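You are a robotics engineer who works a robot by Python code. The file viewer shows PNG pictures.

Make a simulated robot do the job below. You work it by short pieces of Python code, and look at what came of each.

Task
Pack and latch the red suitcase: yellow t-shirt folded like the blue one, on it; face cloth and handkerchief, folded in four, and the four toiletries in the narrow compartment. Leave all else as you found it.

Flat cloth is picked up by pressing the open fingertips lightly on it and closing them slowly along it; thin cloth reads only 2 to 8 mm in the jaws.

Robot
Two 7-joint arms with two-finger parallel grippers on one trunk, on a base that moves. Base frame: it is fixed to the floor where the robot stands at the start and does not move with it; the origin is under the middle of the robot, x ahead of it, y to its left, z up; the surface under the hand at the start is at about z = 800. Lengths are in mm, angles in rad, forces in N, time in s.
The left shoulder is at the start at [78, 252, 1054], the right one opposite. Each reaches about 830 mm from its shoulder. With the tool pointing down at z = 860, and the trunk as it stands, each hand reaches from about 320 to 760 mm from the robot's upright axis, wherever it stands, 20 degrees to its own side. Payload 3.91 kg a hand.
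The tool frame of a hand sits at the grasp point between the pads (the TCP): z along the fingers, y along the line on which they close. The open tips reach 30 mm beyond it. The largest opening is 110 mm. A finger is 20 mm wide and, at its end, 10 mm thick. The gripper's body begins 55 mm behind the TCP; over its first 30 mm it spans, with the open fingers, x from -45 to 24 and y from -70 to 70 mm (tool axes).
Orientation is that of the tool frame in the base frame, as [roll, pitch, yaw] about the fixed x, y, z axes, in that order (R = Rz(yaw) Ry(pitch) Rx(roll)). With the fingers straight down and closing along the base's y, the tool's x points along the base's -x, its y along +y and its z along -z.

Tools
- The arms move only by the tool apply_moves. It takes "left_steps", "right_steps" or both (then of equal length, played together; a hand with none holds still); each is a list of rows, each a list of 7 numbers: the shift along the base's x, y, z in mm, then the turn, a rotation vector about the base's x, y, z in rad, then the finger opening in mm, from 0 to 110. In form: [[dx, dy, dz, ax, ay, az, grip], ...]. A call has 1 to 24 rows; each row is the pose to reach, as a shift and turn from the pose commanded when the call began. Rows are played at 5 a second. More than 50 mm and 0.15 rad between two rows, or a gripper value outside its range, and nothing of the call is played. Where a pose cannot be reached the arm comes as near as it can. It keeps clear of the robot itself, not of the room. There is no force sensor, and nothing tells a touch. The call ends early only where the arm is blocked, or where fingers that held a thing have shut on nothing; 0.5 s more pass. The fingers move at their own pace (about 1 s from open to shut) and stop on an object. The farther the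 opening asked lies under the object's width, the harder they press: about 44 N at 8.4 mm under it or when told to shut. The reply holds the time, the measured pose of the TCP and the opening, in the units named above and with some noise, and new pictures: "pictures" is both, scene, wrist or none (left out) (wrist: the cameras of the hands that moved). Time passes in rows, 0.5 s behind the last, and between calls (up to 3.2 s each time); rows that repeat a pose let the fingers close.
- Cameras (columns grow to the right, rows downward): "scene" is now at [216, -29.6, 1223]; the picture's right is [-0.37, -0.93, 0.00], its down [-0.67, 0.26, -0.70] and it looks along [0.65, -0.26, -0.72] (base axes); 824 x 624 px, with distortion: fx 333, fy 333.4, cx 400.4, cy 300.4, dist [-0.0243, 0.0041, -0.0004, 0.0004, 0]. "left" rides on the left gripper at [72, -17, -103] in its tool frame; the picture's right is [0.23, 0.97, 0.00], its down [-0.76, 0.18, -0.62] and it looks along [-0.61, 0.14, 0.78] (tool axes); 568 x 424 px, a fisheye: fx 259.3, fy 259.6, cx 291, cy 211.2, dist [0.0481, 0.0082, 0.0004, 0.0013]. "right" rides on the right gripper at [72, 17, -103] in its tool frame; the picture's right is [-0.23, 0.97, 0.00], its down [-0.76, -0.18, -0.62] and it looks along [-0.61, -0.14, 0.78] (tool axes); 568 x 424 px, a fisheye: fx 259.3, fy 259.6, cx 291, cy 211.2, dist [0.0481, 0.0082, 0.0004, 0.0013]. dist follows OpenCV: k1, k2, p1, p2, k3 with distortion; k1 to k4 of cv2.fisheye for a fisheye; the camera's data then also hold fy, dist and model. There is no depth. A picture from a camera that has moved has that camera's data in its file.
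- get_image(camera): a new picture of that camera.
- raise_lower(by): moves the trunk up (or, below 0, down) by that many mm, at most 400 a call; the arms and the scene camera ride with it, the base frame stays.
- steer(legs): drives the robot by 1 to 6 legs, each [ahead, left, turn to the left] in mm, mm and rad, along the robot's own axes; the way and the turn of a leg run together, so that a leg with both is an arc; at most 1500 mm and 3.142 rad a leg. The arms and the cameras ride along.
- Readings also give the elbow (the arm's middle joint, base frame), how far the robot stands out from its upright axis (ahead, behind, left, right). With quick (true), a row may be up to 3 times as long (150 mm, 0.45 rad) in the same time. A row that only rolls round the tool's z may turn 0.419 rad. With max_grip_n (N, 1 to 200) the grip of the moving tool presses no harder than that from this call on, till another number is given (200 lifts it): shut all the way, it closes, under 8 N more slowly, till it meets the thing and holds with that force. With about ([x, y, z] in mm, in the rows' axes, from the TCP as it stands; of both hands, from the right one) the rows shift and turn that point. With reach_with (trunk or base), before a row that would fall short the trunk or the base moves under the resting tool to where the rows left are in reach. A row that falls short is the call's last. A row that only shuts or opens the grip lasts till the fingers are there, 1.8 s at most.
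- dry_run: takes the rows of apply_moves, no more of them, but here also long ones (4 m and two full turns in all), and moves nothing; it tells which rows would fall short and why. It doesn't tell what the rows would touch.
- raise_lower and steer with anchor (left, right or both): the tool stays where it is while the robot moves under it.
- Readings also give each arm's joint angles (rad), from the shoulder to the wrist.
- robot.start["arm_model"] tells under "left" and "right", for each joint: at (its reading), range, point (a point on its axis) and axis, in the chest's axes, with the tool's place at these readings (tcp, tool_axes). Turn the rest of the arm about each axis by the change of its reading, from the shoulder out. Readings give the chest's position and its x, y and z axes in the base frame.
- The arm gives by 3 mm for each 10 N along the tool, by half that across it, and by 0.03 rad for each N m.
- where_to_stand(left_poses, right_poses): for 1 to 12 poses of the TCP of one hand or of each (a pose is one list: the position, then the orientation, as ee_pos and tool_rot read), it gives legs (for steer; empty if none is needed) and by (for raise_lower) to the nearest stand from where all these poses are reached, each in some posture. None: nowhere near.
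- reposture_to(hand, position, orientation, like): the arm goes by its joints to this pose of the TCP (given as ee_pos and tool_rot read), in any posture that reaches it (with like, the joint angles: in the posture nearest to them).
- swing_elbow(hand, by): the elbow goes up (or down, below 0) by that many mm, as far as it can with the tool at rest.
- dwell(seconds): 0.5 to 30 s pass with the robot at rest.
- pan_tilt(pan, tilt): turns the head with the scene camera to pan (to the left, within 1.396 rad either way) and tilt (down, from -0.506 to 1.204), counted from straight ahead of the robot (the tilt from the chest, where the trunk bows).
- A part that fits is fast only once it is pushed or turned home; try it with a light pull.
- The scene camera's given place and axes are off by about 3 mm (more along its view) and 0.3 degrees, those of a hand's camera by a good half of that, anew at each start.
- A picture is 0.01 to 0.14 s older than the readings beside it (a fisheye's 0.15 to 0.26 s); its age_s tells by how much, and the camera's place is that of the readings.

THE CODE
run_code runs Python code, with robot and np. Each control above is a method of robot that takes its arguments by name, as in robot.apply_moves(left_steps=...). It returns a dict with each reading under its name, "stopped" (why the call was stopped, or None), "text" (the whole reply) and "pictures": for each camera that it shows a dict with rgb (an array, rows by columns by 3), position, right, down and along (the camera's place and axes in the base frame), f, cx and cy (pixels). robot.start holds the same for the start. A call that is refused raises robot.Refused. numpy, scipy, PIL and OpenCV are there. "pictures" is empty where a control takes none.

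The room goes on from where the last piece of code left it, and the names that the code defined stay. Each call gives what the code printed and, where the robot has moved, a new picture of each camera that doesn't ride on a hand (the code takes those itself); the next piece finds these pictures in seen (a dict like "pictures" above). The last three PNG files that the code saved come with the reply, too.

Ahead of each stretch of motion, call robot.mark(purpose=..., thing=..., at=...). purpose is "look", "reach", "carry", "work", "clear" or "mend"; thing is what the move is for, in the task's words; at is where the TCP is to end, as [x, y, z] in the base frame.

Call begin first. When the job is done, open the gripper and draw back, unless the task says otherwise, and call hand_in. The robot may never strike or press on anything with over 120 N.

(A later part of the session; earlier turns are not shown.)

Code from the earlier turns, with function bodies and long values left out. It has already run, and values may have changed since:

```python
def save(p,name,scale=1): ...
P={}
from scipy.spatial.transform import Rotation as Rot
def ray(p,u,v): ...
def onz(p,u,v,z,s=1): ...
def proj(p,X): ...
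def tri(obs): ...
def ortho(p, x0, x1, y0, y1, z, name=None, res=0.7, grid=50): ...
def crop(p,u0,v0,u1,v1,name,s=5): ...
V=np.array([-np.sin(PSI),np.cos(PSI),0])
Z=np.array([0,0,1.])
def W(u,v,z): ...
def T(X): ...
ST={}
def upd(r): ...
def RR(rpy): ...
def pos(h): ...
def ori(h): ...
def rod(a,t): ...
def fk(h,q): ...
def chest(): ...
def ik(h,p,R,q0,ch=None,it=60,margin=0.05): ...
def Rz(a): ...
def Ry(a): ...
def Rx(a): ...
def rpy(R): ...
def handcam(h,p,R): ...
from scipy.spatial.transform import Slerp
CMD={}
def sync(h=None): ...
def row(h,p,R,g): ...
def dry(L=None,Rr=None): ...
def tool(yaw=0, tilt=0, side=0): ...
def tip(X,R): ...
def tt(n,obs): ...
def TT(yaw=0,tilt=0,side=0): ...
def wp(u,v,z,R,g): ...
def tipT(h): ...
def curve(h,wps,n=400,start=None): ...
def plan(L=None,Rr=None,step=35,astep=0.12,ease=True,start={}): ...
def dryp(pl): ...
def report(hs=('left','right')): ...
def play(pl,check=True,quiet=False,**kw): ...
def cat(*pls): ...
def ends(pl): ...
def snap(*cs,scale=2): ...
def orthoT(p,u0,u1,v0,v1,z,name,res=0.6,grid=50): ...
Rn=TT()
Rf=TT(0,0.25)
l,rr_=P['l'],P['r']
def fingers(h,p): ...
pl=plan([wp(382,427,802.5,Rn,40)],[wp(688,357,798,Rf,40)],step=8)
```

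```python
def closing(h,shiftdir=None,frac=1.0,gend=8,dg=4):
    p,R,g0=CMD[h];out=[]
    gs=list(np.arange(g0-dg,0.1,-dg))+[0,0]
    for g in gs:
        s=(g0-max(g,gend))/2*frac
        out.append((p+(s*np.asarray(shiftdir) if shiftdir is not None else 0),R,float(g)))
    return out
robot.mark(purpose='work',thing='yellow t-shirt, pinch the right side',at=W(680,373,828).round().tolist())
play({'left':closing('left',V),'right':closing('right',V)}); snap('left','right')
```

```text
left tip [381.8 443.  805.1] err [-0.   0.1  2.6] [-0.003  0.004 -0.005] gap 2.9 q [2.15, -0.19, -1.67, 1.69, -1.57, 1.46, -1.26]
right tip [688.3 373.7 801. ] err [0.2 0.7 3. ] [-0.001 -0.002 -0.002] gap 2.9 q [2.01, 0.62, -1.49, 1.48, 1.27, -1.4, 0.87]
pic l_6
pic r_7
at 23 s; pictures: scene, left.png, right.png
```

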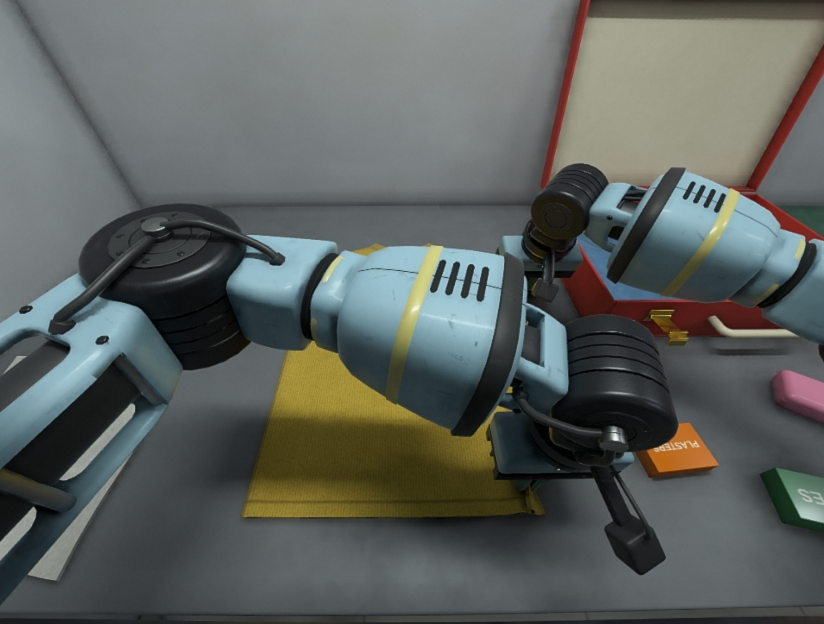

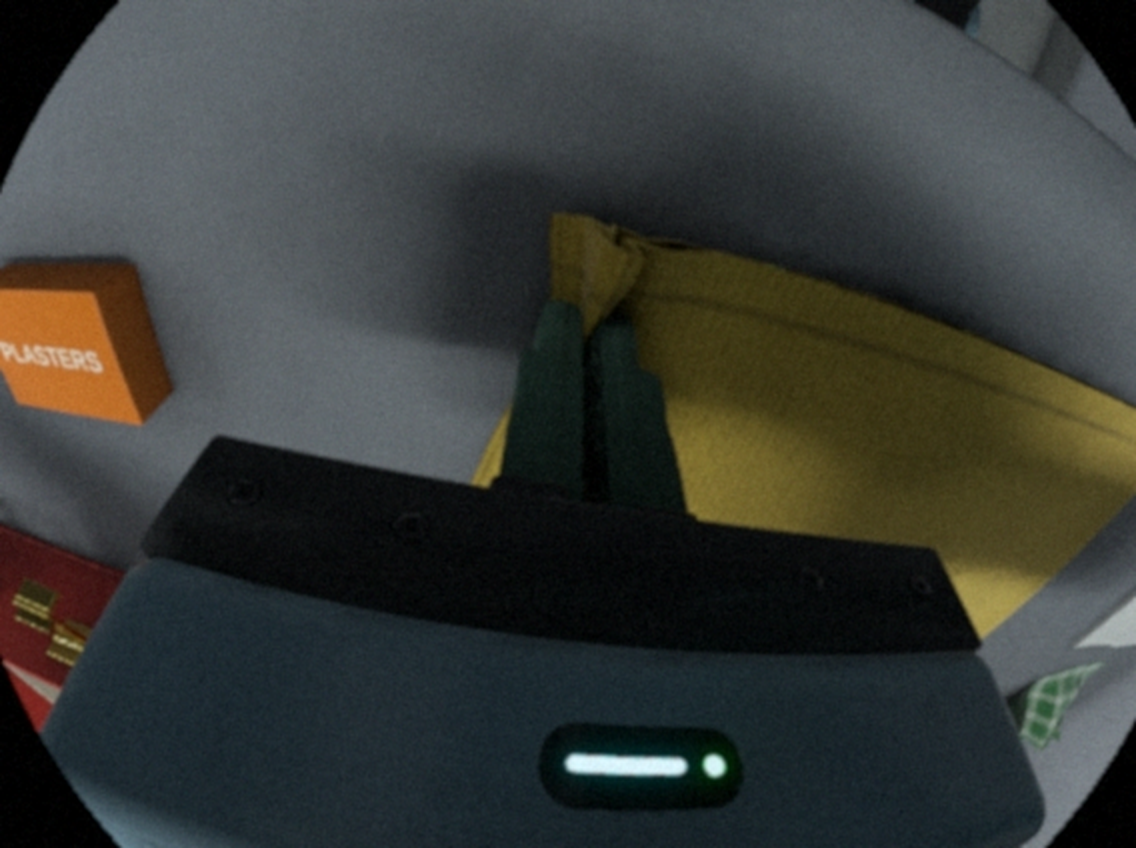

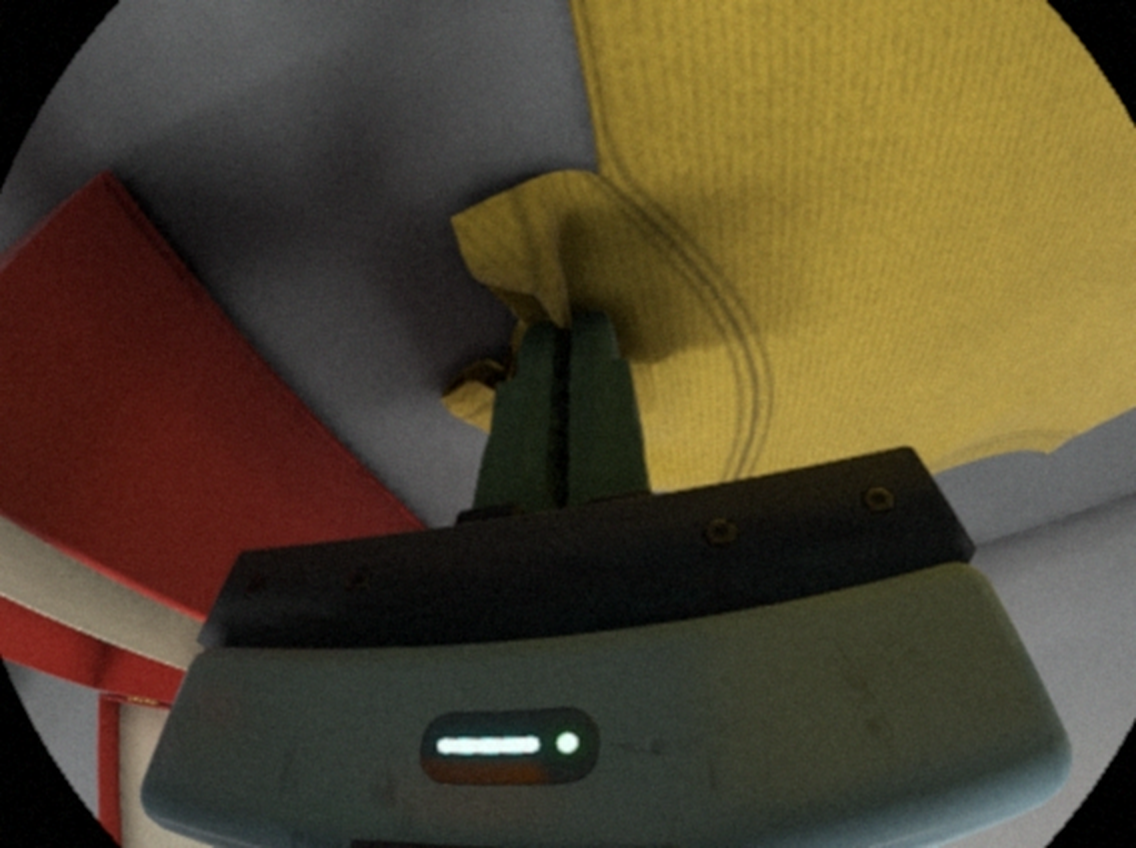

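```python
print(T(onz(seen['scene'],243.5,517,804)))
def arc(h,end,height,Rend,n=16,rot0=0.15):
    p0,Rs,g=CMD[h];a=p0+30*Rs[:,2];a[2]=max(a[2],(pos(h)+30*ori(h)[:,2])[2]);b=W(*end)
    sl=Slerp([0,1],Rot.from_matrix([Rs,Rend]));out=[]
    for i in range(1,n+1):
        s=i/n;s=0.7*s+0.3*(1-np.cos(np.pi*s))/2;th=np.pi*s
        f=0.75*(1-np.cos(th))/2+0.25*s
        X=a+(b-a)*f+Z*height*np.sin(th)
        R=sl(np.clip((s-rot0)/(1-rot0),0,1)).as_matrix();out.append((tip(X,R),R,g))
    return out
for sd in(-0.45,-0.3,-0.15,0):
    pl={'left':arc('left',(383,513,819),30,TT(0,0,-0.8)),'right':arc('right',(688,585,815),88,TT(0,0.3,sd))}
    t=dryp(pl);print(sd,t[:200])
    if 'short' not in t: break
robot.mark(purpose='work',thing='yellow t-shirt, fold the right side in',at=pl['right'][-1][0].round().tolist())
if play(pl): snap('scene','left','right')
```

```text
[350.8 754.9 804. ]
-0.45 every row is in reach
left tip [383.2 514.  819.6] err [0.3 1.  0.6] [-0.     0.002 -0.002] gap 2.9 q [1.83, 0.53, -1.57, 2.3, -2.06, 0.85, -1.31]
right tip [688.4 585.7 815.2] err [0.4 0.6 0.3] [ 0.004 -0.001  0.   ] gap 2.7 q [2.1, -0.2, -1.69, 0.86, 1.13, -1.68, 0.98]
pic s_8
pic l_9
pic r_10
at 27 s; pictures: scene, scene.png, left.png, right.png
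```

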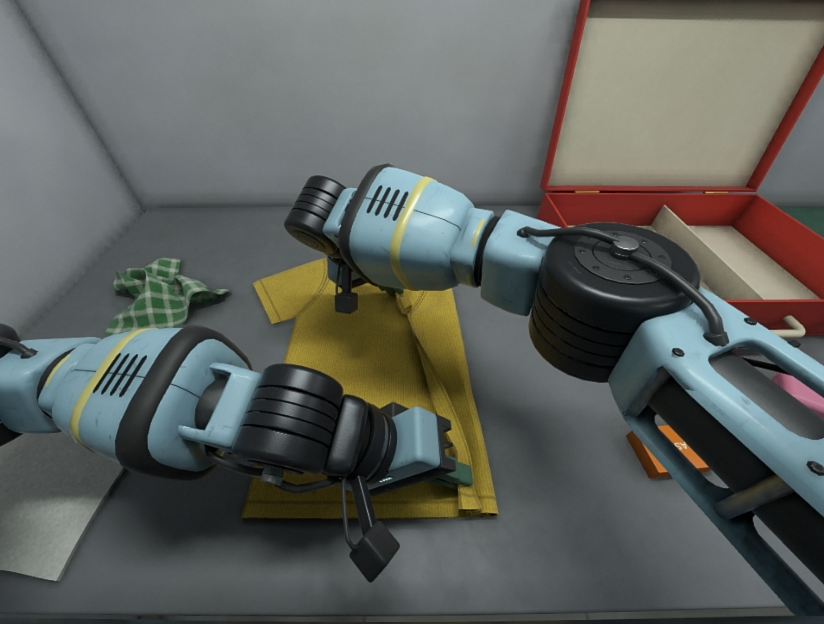

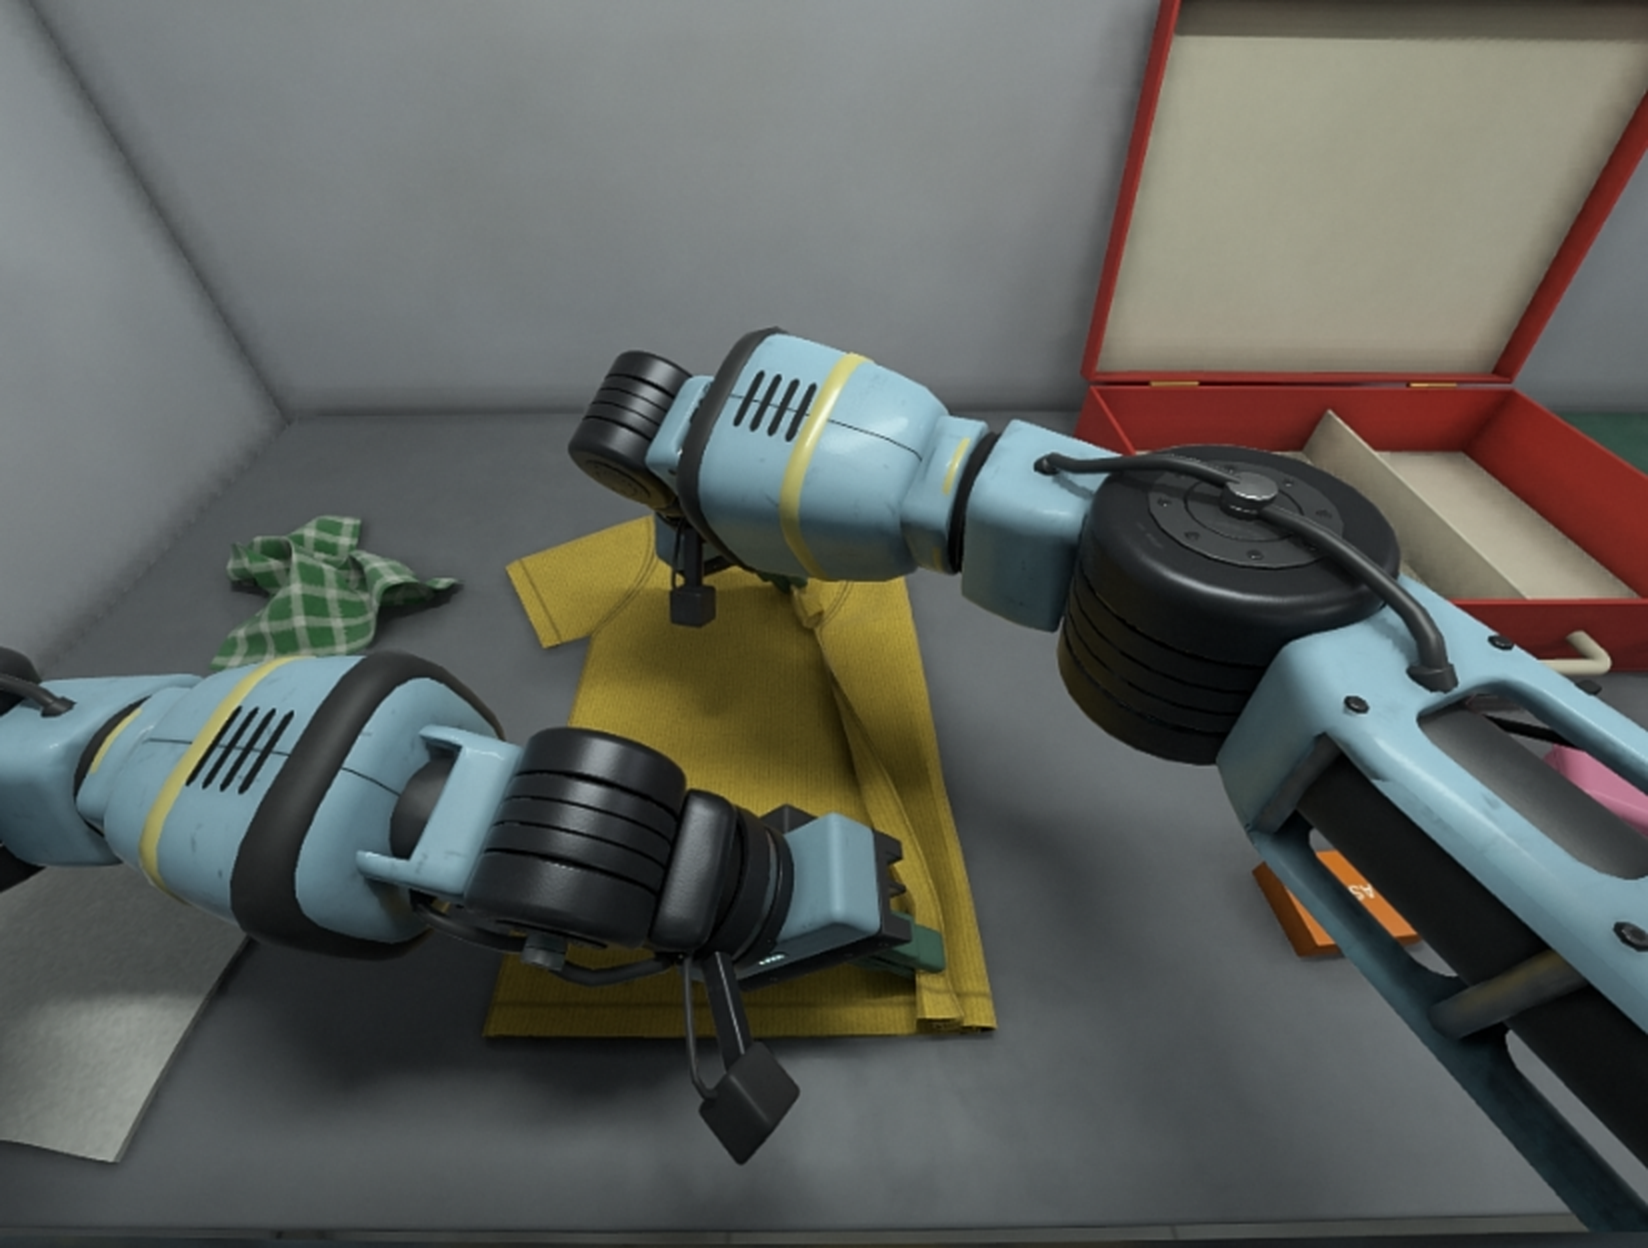

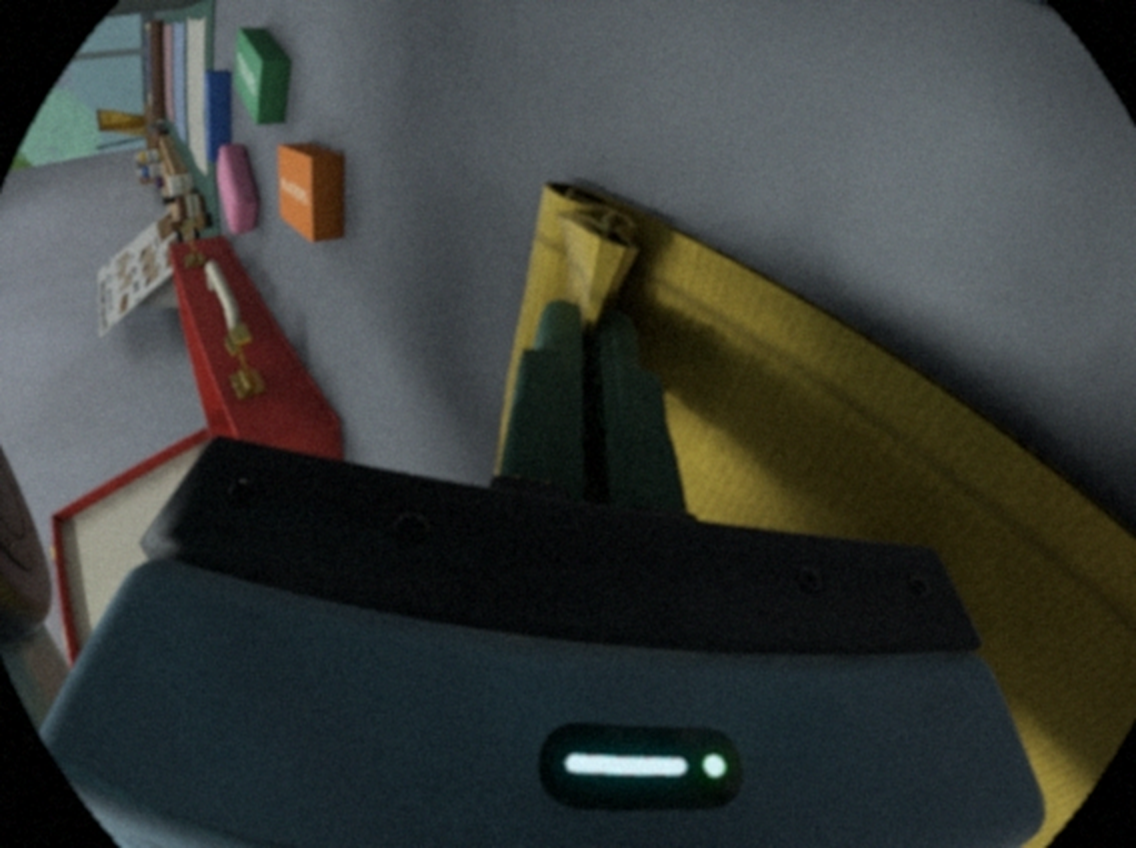

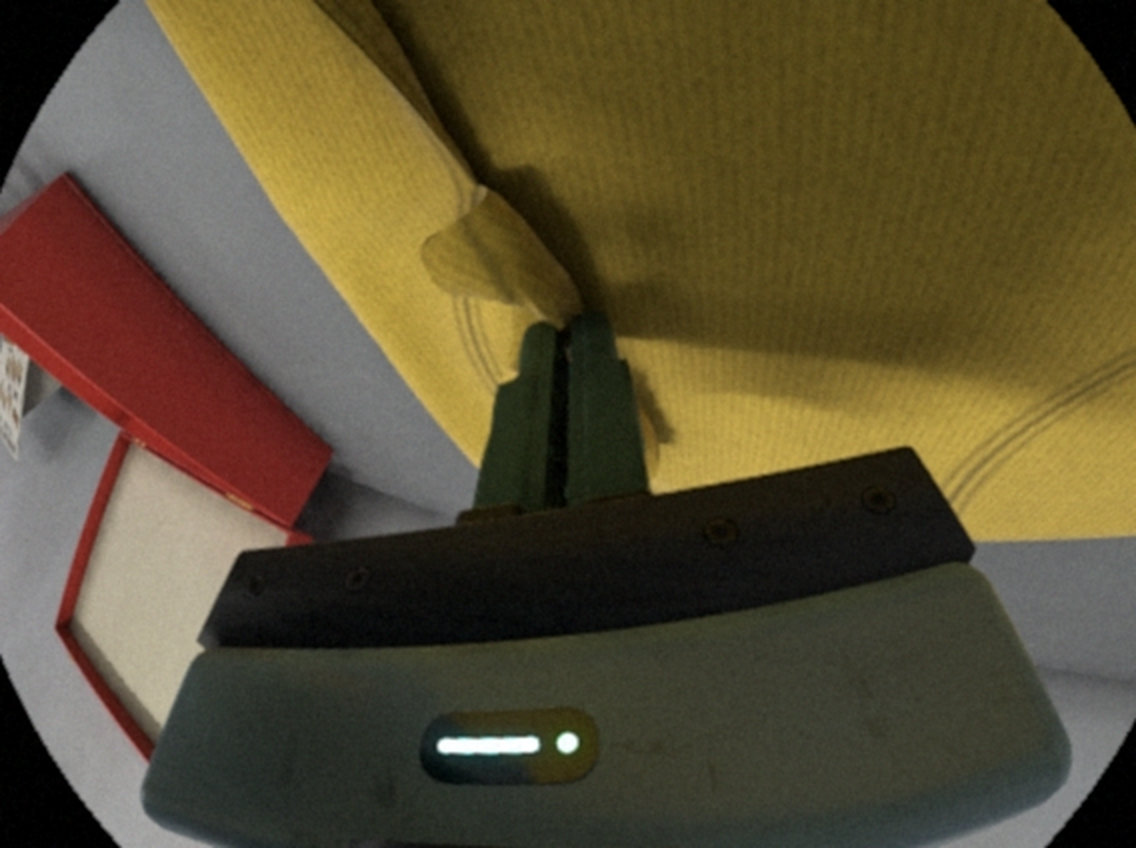

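```python
s=P['s']
for q in[(997,1028),(960,860),(930,700),(907,585),(483,1036),(589,638),(505,567)]: print(q,T(onz(s,*q,807,2)))
for q in[(150,0),(280,215),(475,465)]: print(q,T(onz(P['r'],*q,803,2)))
orthoT(s,300,900,400,900,806,'o1.png',0.6)
crop(s,400,400,520,530,'c1.png',7)
```

```text
(997, 1028) [352.2 477.5 807. ]
(960, 860) [445.6 481.8 807. ]
(930, 700) [570.4 483.4 807. ]
(907, 585) [696.5 486.1 807. ]
(483, 1036) [349.9 756.2 807. ]
(589, 638) [635.5 758.7 807. ]
(505, 567) [723.3 855.9 807. ]
(150, 0) [559.7 467.3 803. ]
(280, 215) [649.9 461.7 803. ]
(475, 465) [844.5 468.5 803. ]
at 27 s; pictures: o1.png, c1.png
```

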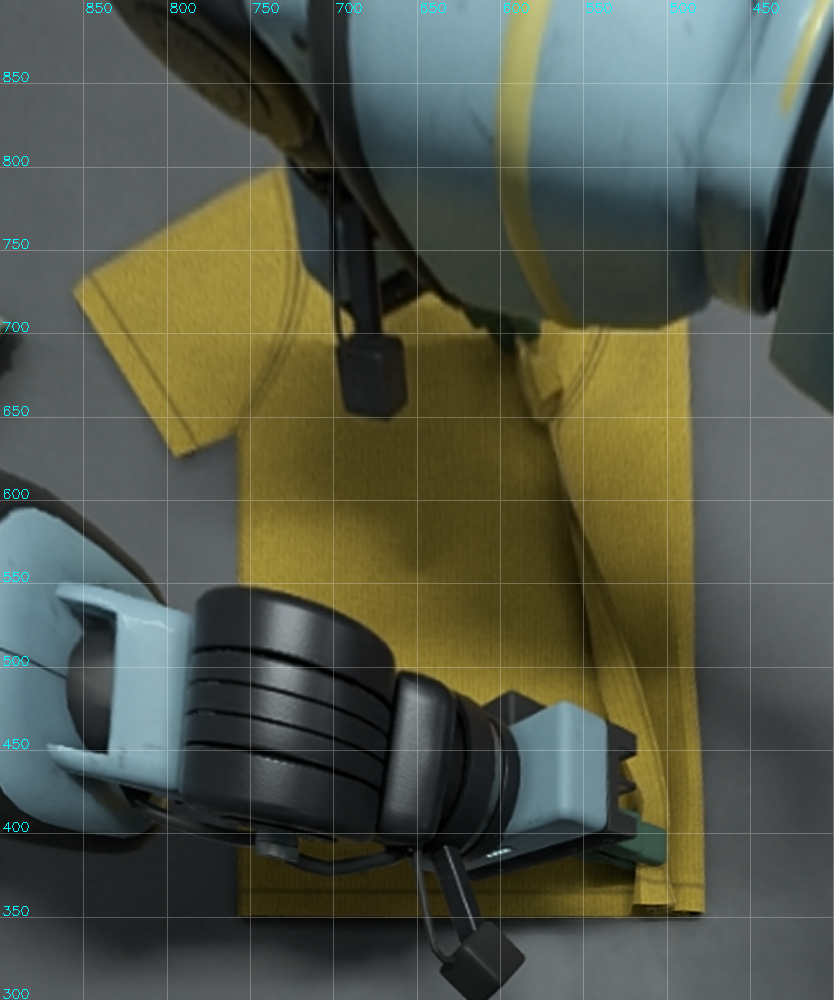

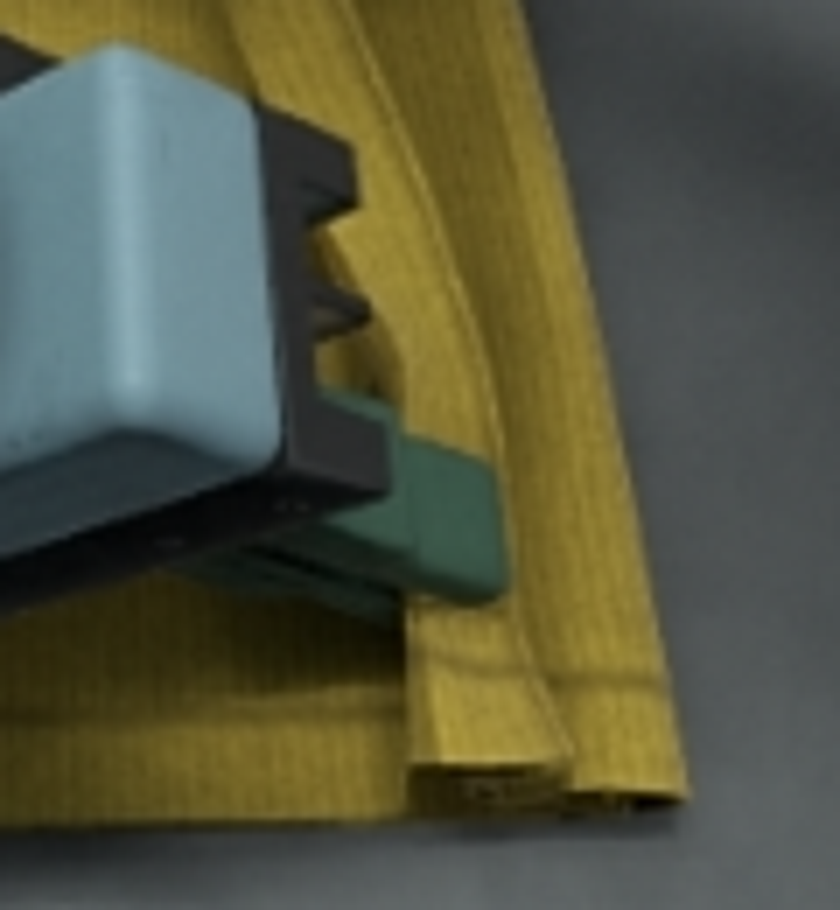

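```python
RLe=CMD['left'][1];RRe=CMD['right'][1]
L=[wp(383,519,819,RLe,0),wp(383,521,821,RLe,12),wp(383,527,823,RLe,20),wp(383,540,823,TT(0,0,-0.7),22),wp(383,560,823,TT(0,0,-0.6),22),wp(383,582,826,TT(0,0,-0.5),22),wp(383,600,845,TT(0,0,-0.4),30)]
Rr=[wp(688,584,815,RRe,0),wp(688,584,816,RRe,12),wp(688,588,818,RRe,20),wp(688,600,818,TT(0,0.3,-0.38),22),wp(688,618,820,TT(0,0.3,-0.28),22),wp(686,638,828,TT(0,0.3,-0.16),22),wp(680,648,855,TT(0,0.3,-0.05),30)]
robot.mark(purpose='clear',thing='yellow t-shirt',at=Rr[-1][0].round().tolist())
if play({'left':L,'right':Rr}): snap('scene','left','right')
```

```text
left tip [383.4 601.1 844.6] err [ 0.4  1.1 -0.4] [0.001 0.003 0.   ] gap 29.4 q [2.1, 0.58, -1.56, 2.37, -1.69, 1.2, -1.32]
right tip [680.5 648.2 855.4] err [0.5 0.3 0.4] [-0.    -0.    -0.003] gap 30.2 q [2.13, -0.11, -1.5, 1.02, 1.23, -1.53, 1.11]
pic s_11
pic l_12
pic r_13
at 29 s; pictures: scene, scene.png, left.png, right.png
```

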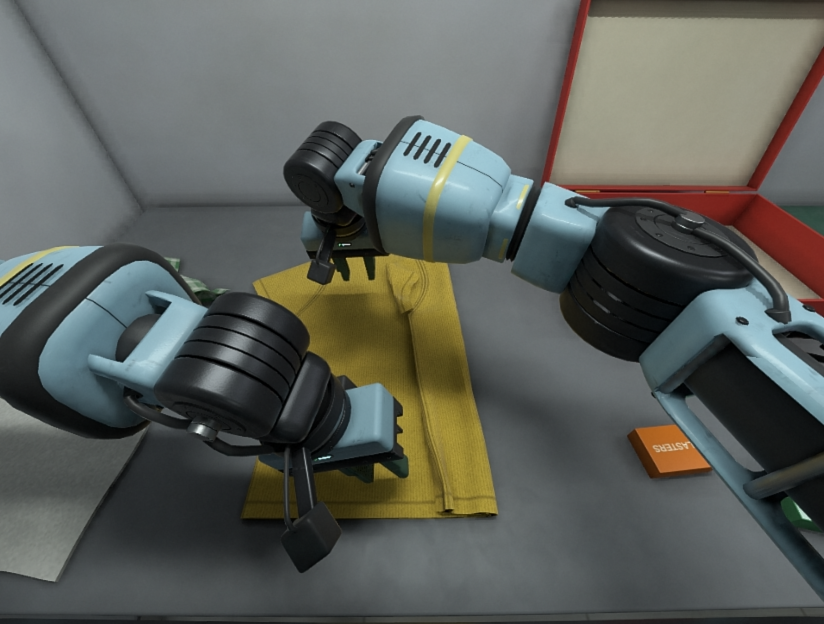

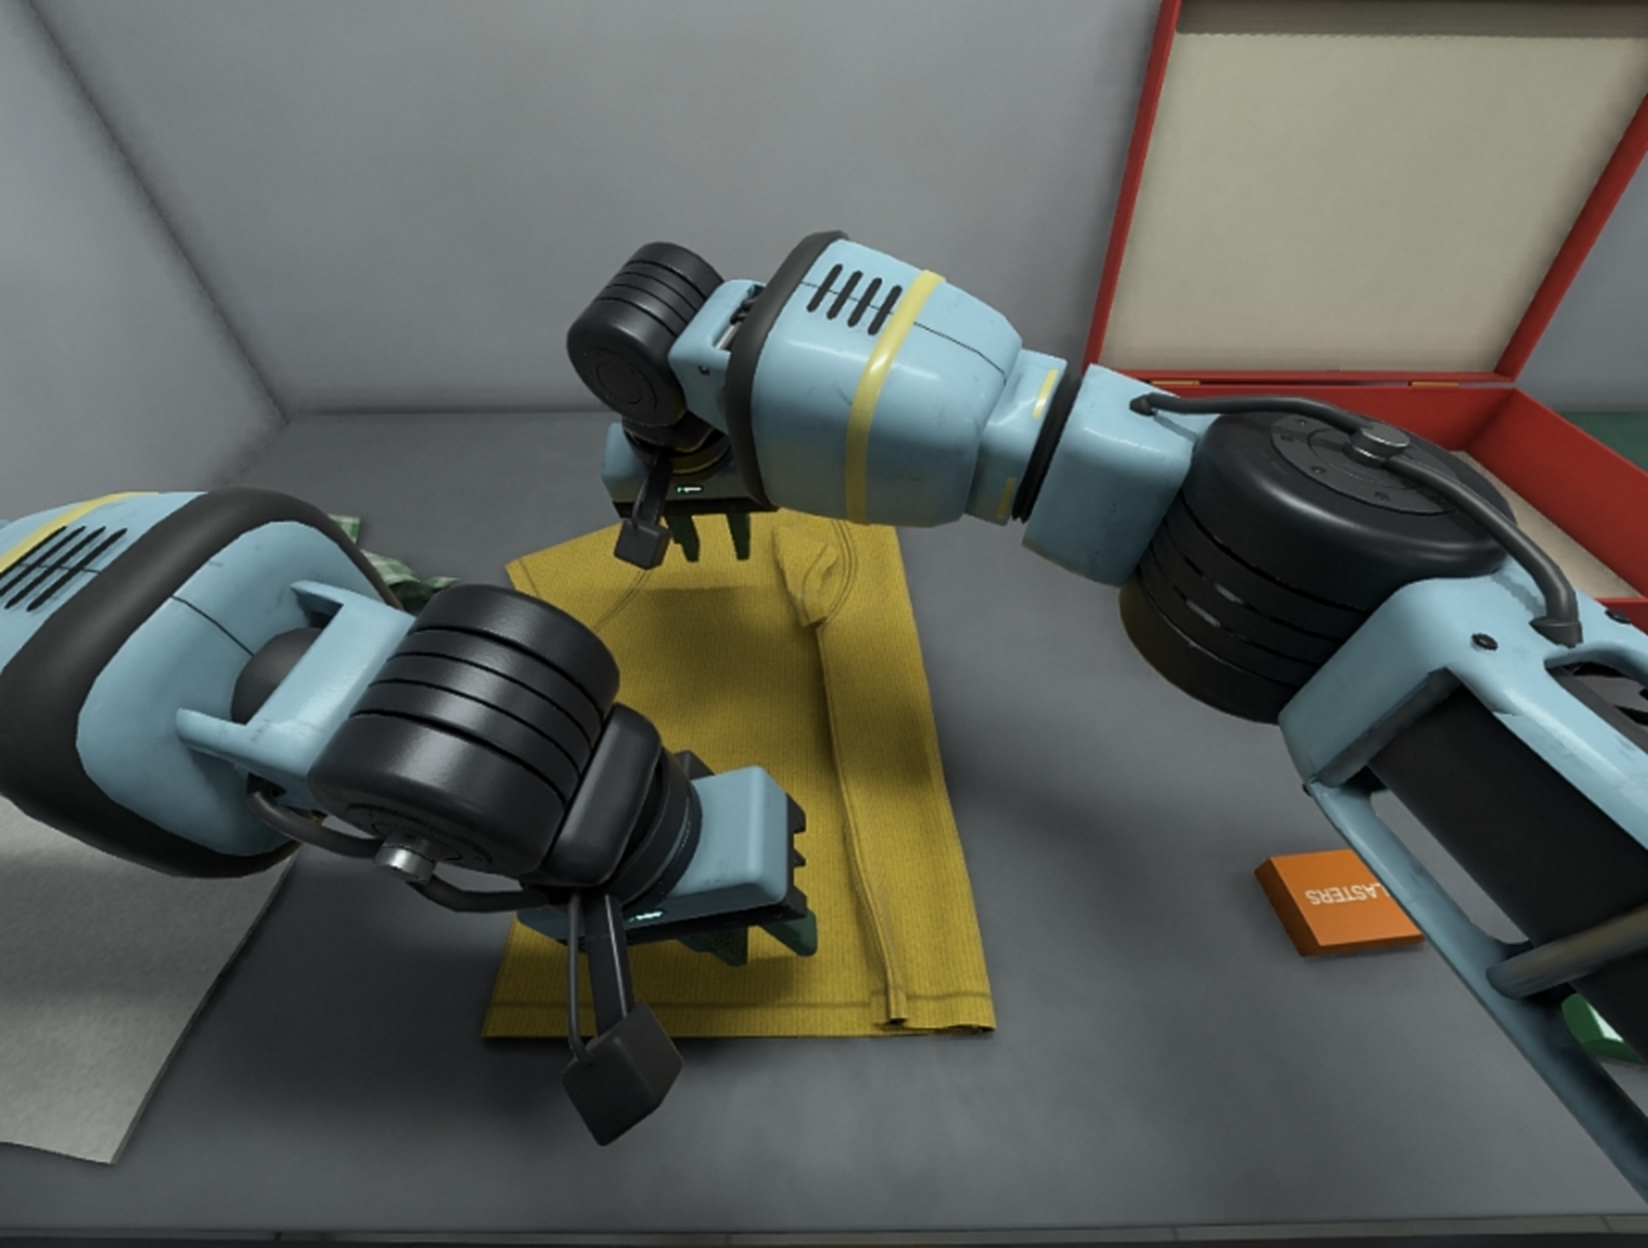

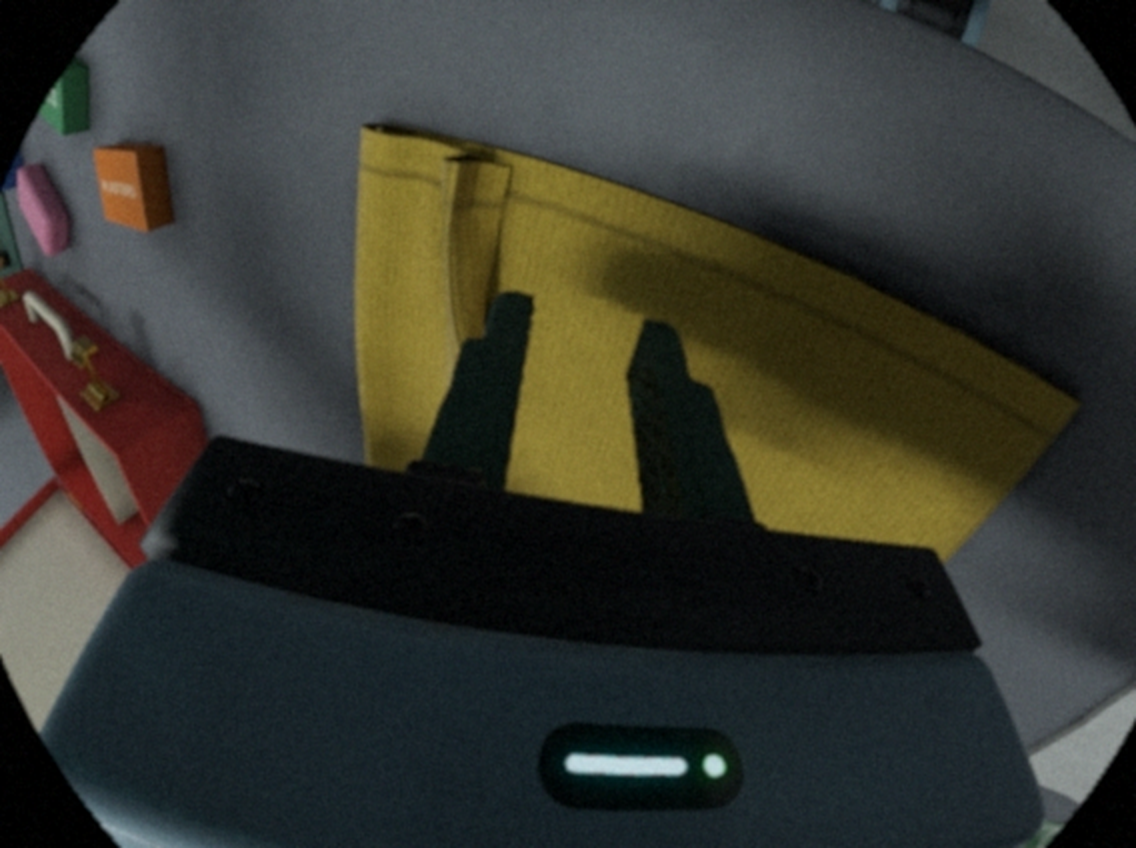

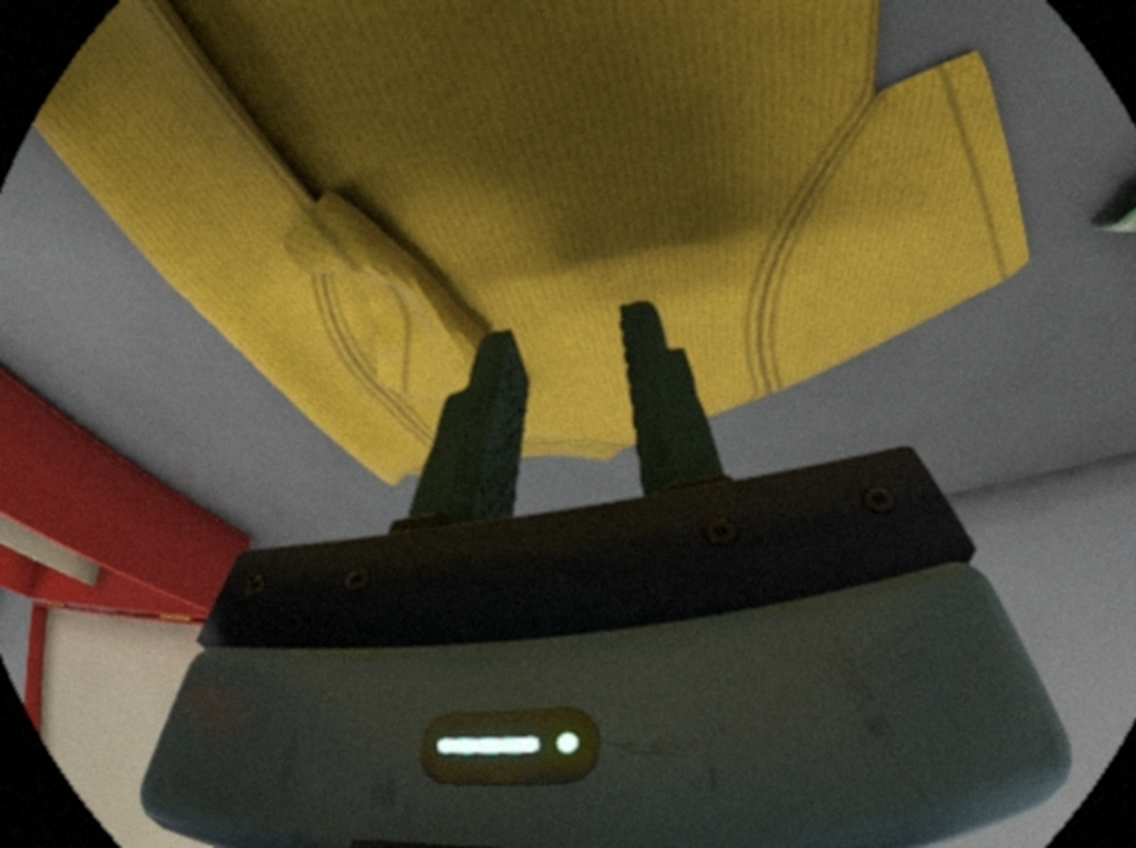

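```python
Rn=TT();Rf=TT(0,0.25)
L=[wp(430,720,900,TT(0,0.05,-0.15),30),wp(590,815,900,TT(0,0.15),30),wp(718,827,828,Rf,30)]
Rr=[wp(600,570,900,TT(0,0.2),30),wp(440,580,895,TT(0,0.05),30),wp(378,732,822,Rn,30)]
pl=plan(L,Rr,step=42);print(len(pl['left']),dryp(pl))
# test the fold that follows
for sd,tl in((0.4,0.35),(0.3,0.45),(0.15,0.45),(0,0.45)):
    print(sd,tl,dry([pl['left'][i] for i in(4,8,-1)]+[wp(718,815,803,Rf,0),wp(718,670,920,TT(0,0.3,sd/2),0),wp(718,530,818,TT(0,tl,sd),0),wp(718,490,822,TT(0,tl,0),0)],[pl['right'][i] for i in(4,8,-1)]+[wp(378,720,800,Rn,0),wp(378,670,840,TT(0,0,0.4),0),wp(378,616,815,TT(0,0,0.8),0),wp(378,560,815,TT(0,0,0.3),0)])[:300])
```

```text
14 every row is in reach
0.4 0.35 left hand would fall short: row 6, 7 (row 6: the arm would meet the robot's body; short by 46.0 mm and 0.052 rad; no clear posture reaches the last pose from here; it does with the base 71.0 mm ahead and -71.0 to the left and the trunk moved by 150.0; with reach_with the robot looks for a place from
0.3 0.45 every row is in reach
0.15 0.45 every row is in reach
0 0.45 every row is in reach
at 29 s; pictures: scene
```

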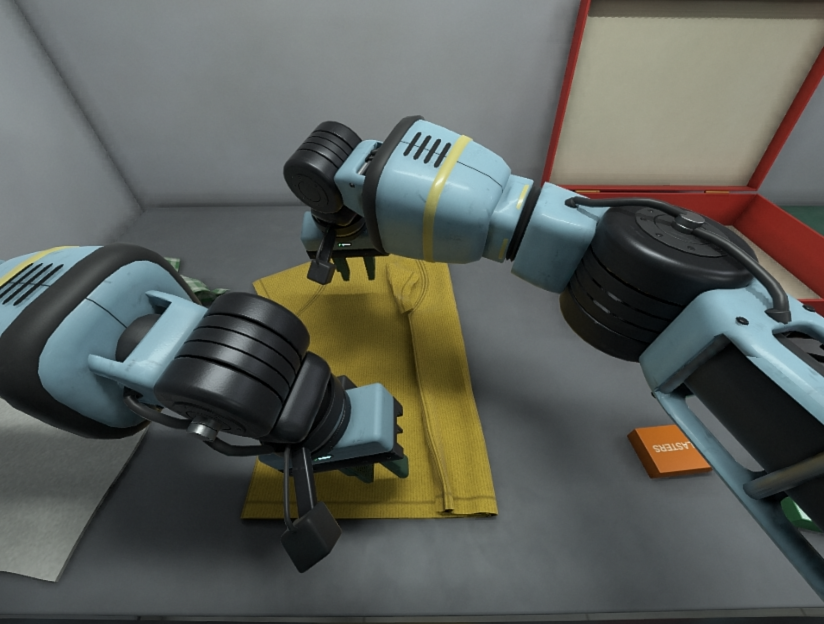

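```python
robot.mark(purpose='reach',thing='yellow t-shirt, left sleeve and hem corner',at=pl['left'][-1][0].round().tolist())
if play(pl): snap('scene','left','right')
```

```text
left tip [718.1 827.7 828.3] err [0.1 0.7 0.3] [-0.001  0.002  0.002] gap 29.4 q [2.14, 0.64, -1.61, 1.36, -1.73, 1.35, -2.39]
right tip [378.  732.5 821.7] err [ 0.2  0.5 -0.3] [0.001 0.004 0.   ] gap 30.2 q [2.08, -0.21, -1.56, 1.68, 1.52, -1.6, 1.88]
pic s_14
pic l_15
pic r_16
at 32 s; pictures: scene, scene.png, left.png, right.png
```

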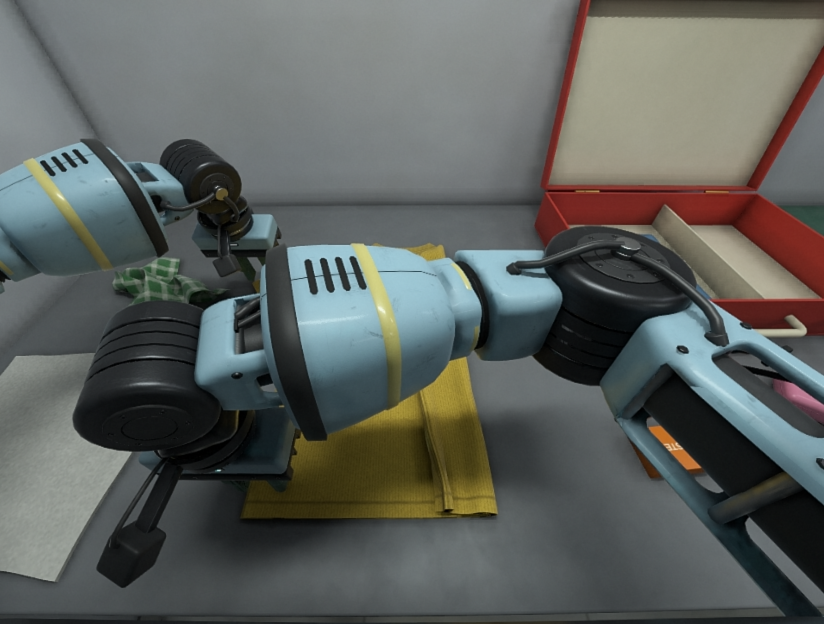

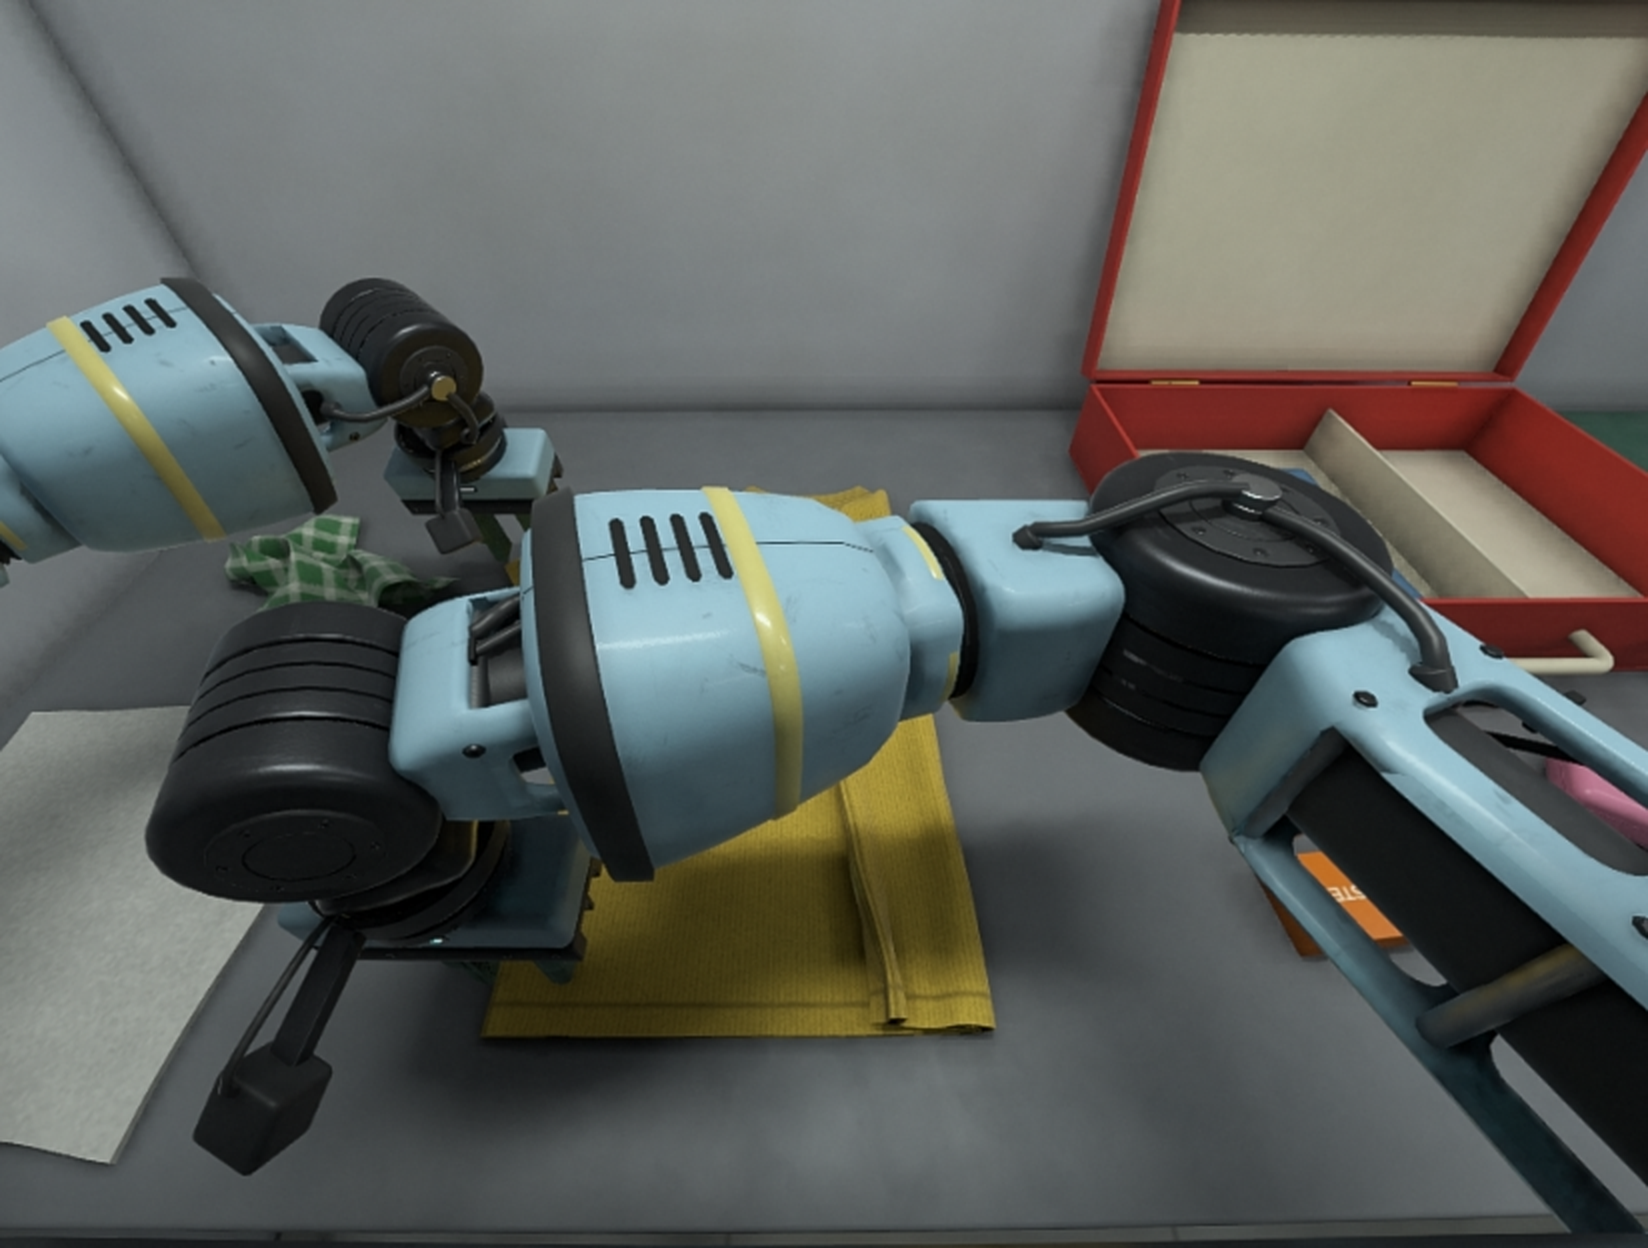

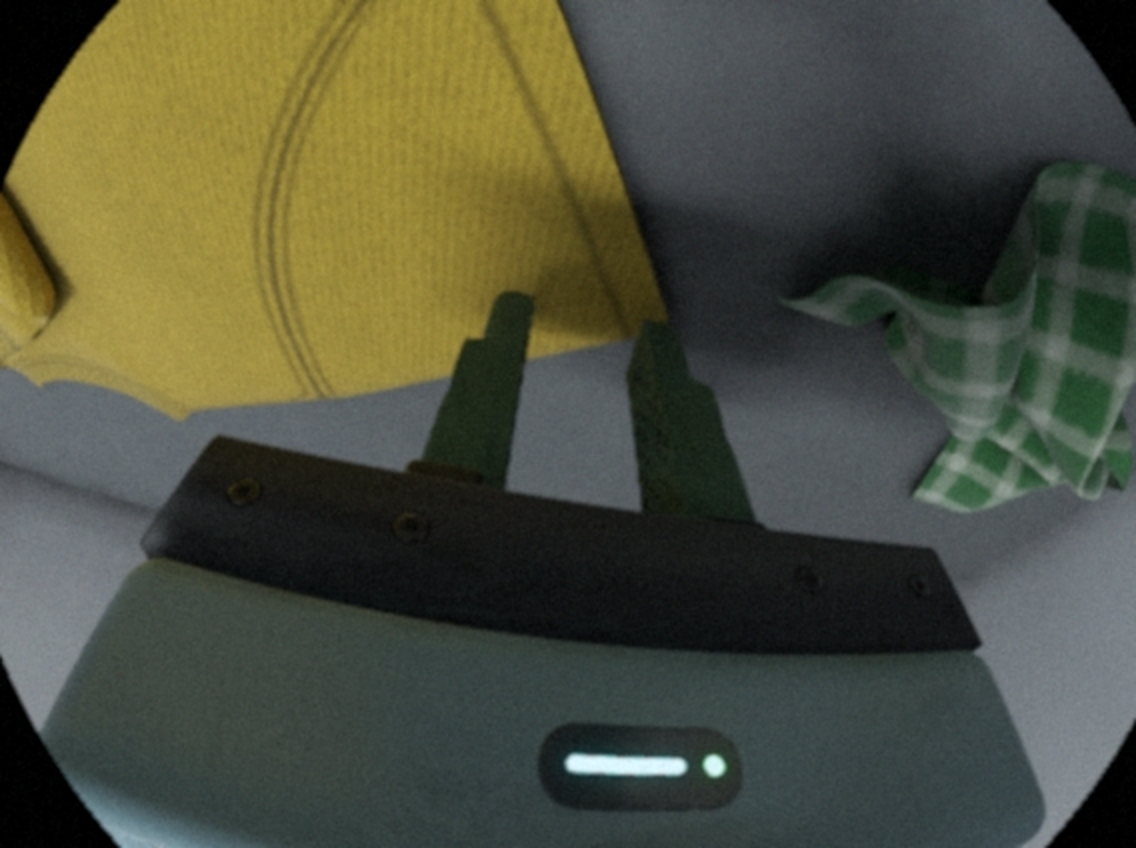

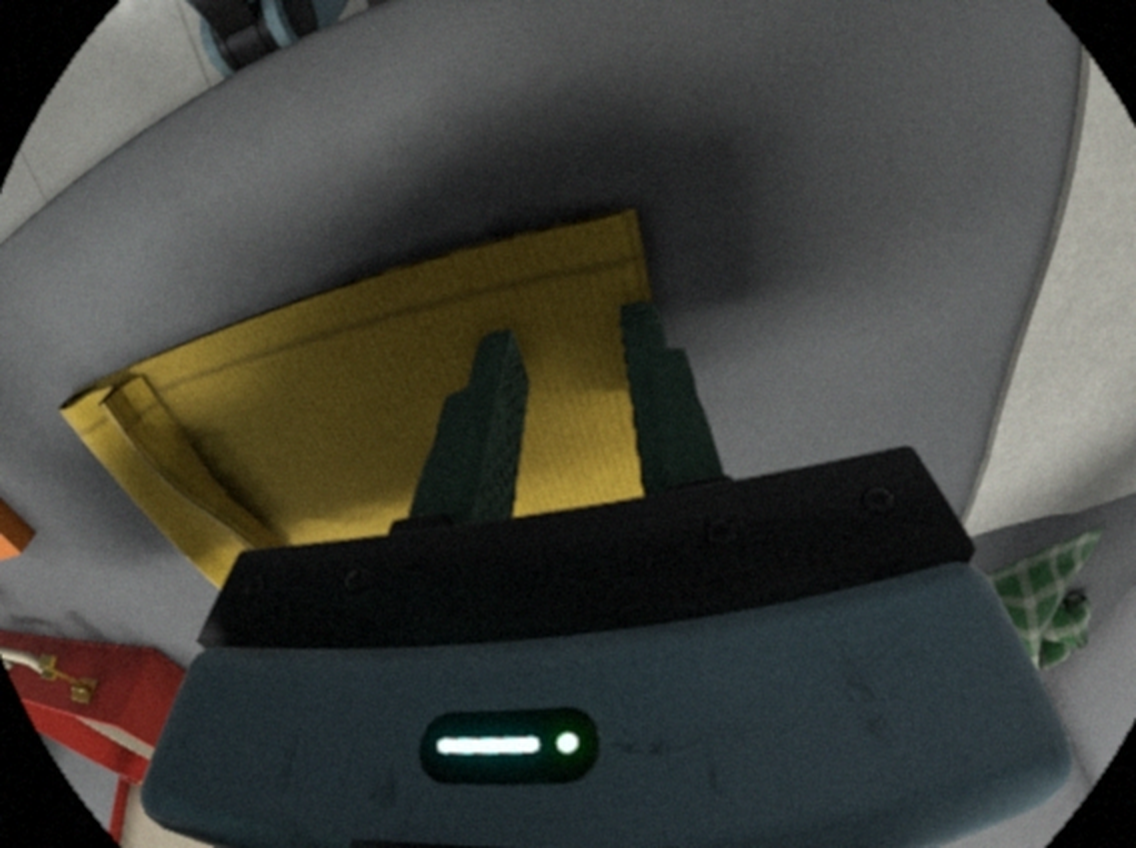

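```python
print('L sleeve tip',T(onz(P['l'],672,331,805,2)),T(onz(P['l'],640,235,805,2)),'collar',T(onz(P['l'],180,419,805,2)))
print('R hem corner',T(onz(P['r'],636,209,799,2)),T(onz(P['r'],650,298,799,2)),T(onz(P['r'],61,408,801,2)))
def settle(hs,want=2.5,lo=1.6,hi=4.2,maxdown=10):
    tot={h:0 for h in hs}
    for k in range(4):
        pl={}
        for h in hs:
            e=pos(h)[2]-CMD[h][0][2]
            if e<lo and tot[h]<maxdown:
                d=3.0 if e<0.9 else want-e;tot[h]+=d;pl[h]=[(CMD[h][0]-d*Z,CMD[h][1],CMD[h][2])]
            elif e>hi: pl[h]=[(CMD[h][0]+(e-want)*Z,CMD[h][1],CMD[h][2])]
        if not pl: break
        play(pl,check=False)
```

```text
L sleeve tip [726.9 860.6 805. ] [693.2 838.5 805. ] collar [849.8 626.6 805. ]
R hem corner [350.1 755.9 799. ] [380.6 755.1 799. ] [354.7 460.3 801. ]
at 32 s; pictures: none, as the robot has not moved
```

```python
play(plan([wp(726,829,804,Rf,30)],[wp(376,734,797,Rn,30)],step=9));settle(['left','right'])
robot.mark(purpose='work',thing='yellow t-shirt, pinch the left side',at=W(718,816,833).round().tolist())
play({'left':closing('left',-V,gend=3),'right':closing('right',-V,gend=3)}); snap('left','right')
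```

```text
left tip [726.1 829.  808.1] err [ 0.1 -0.   4.1] [-0.002 -0.001  0.002] gap 29.4 q [2.13, 0.61, -1.65, 1.3, -1.72, 1.29, -2.41]
right tip [376.1 733.9 799.7] err [ 0.1 -0.1  2.7] [-0.001  0.     0.   ] gap 30.2 q [2.05, -0.22, -1.6, 1.67, 1.48, -1.57, 1.88]
left tip [726.4 816.6 808.3] err [0.2 1.  4.2] [ 0.001 -0.007 -0.   ] gap 0.0 q [2.13, 0.59, -1.65, 1.31, -1.74, 1.29, -2.39]
right tip [375.3 722.1 800.1] err [-0.7  1.5  3.1] [ 0.004 -0.     0.002] gap 2.1 q [2.04, -0.18, -1.6, 1.72, 1.47, -1.57, 1.89]
pic l_17
pic r_18
at 36 s; pictures: scene, left.png, right.png
```

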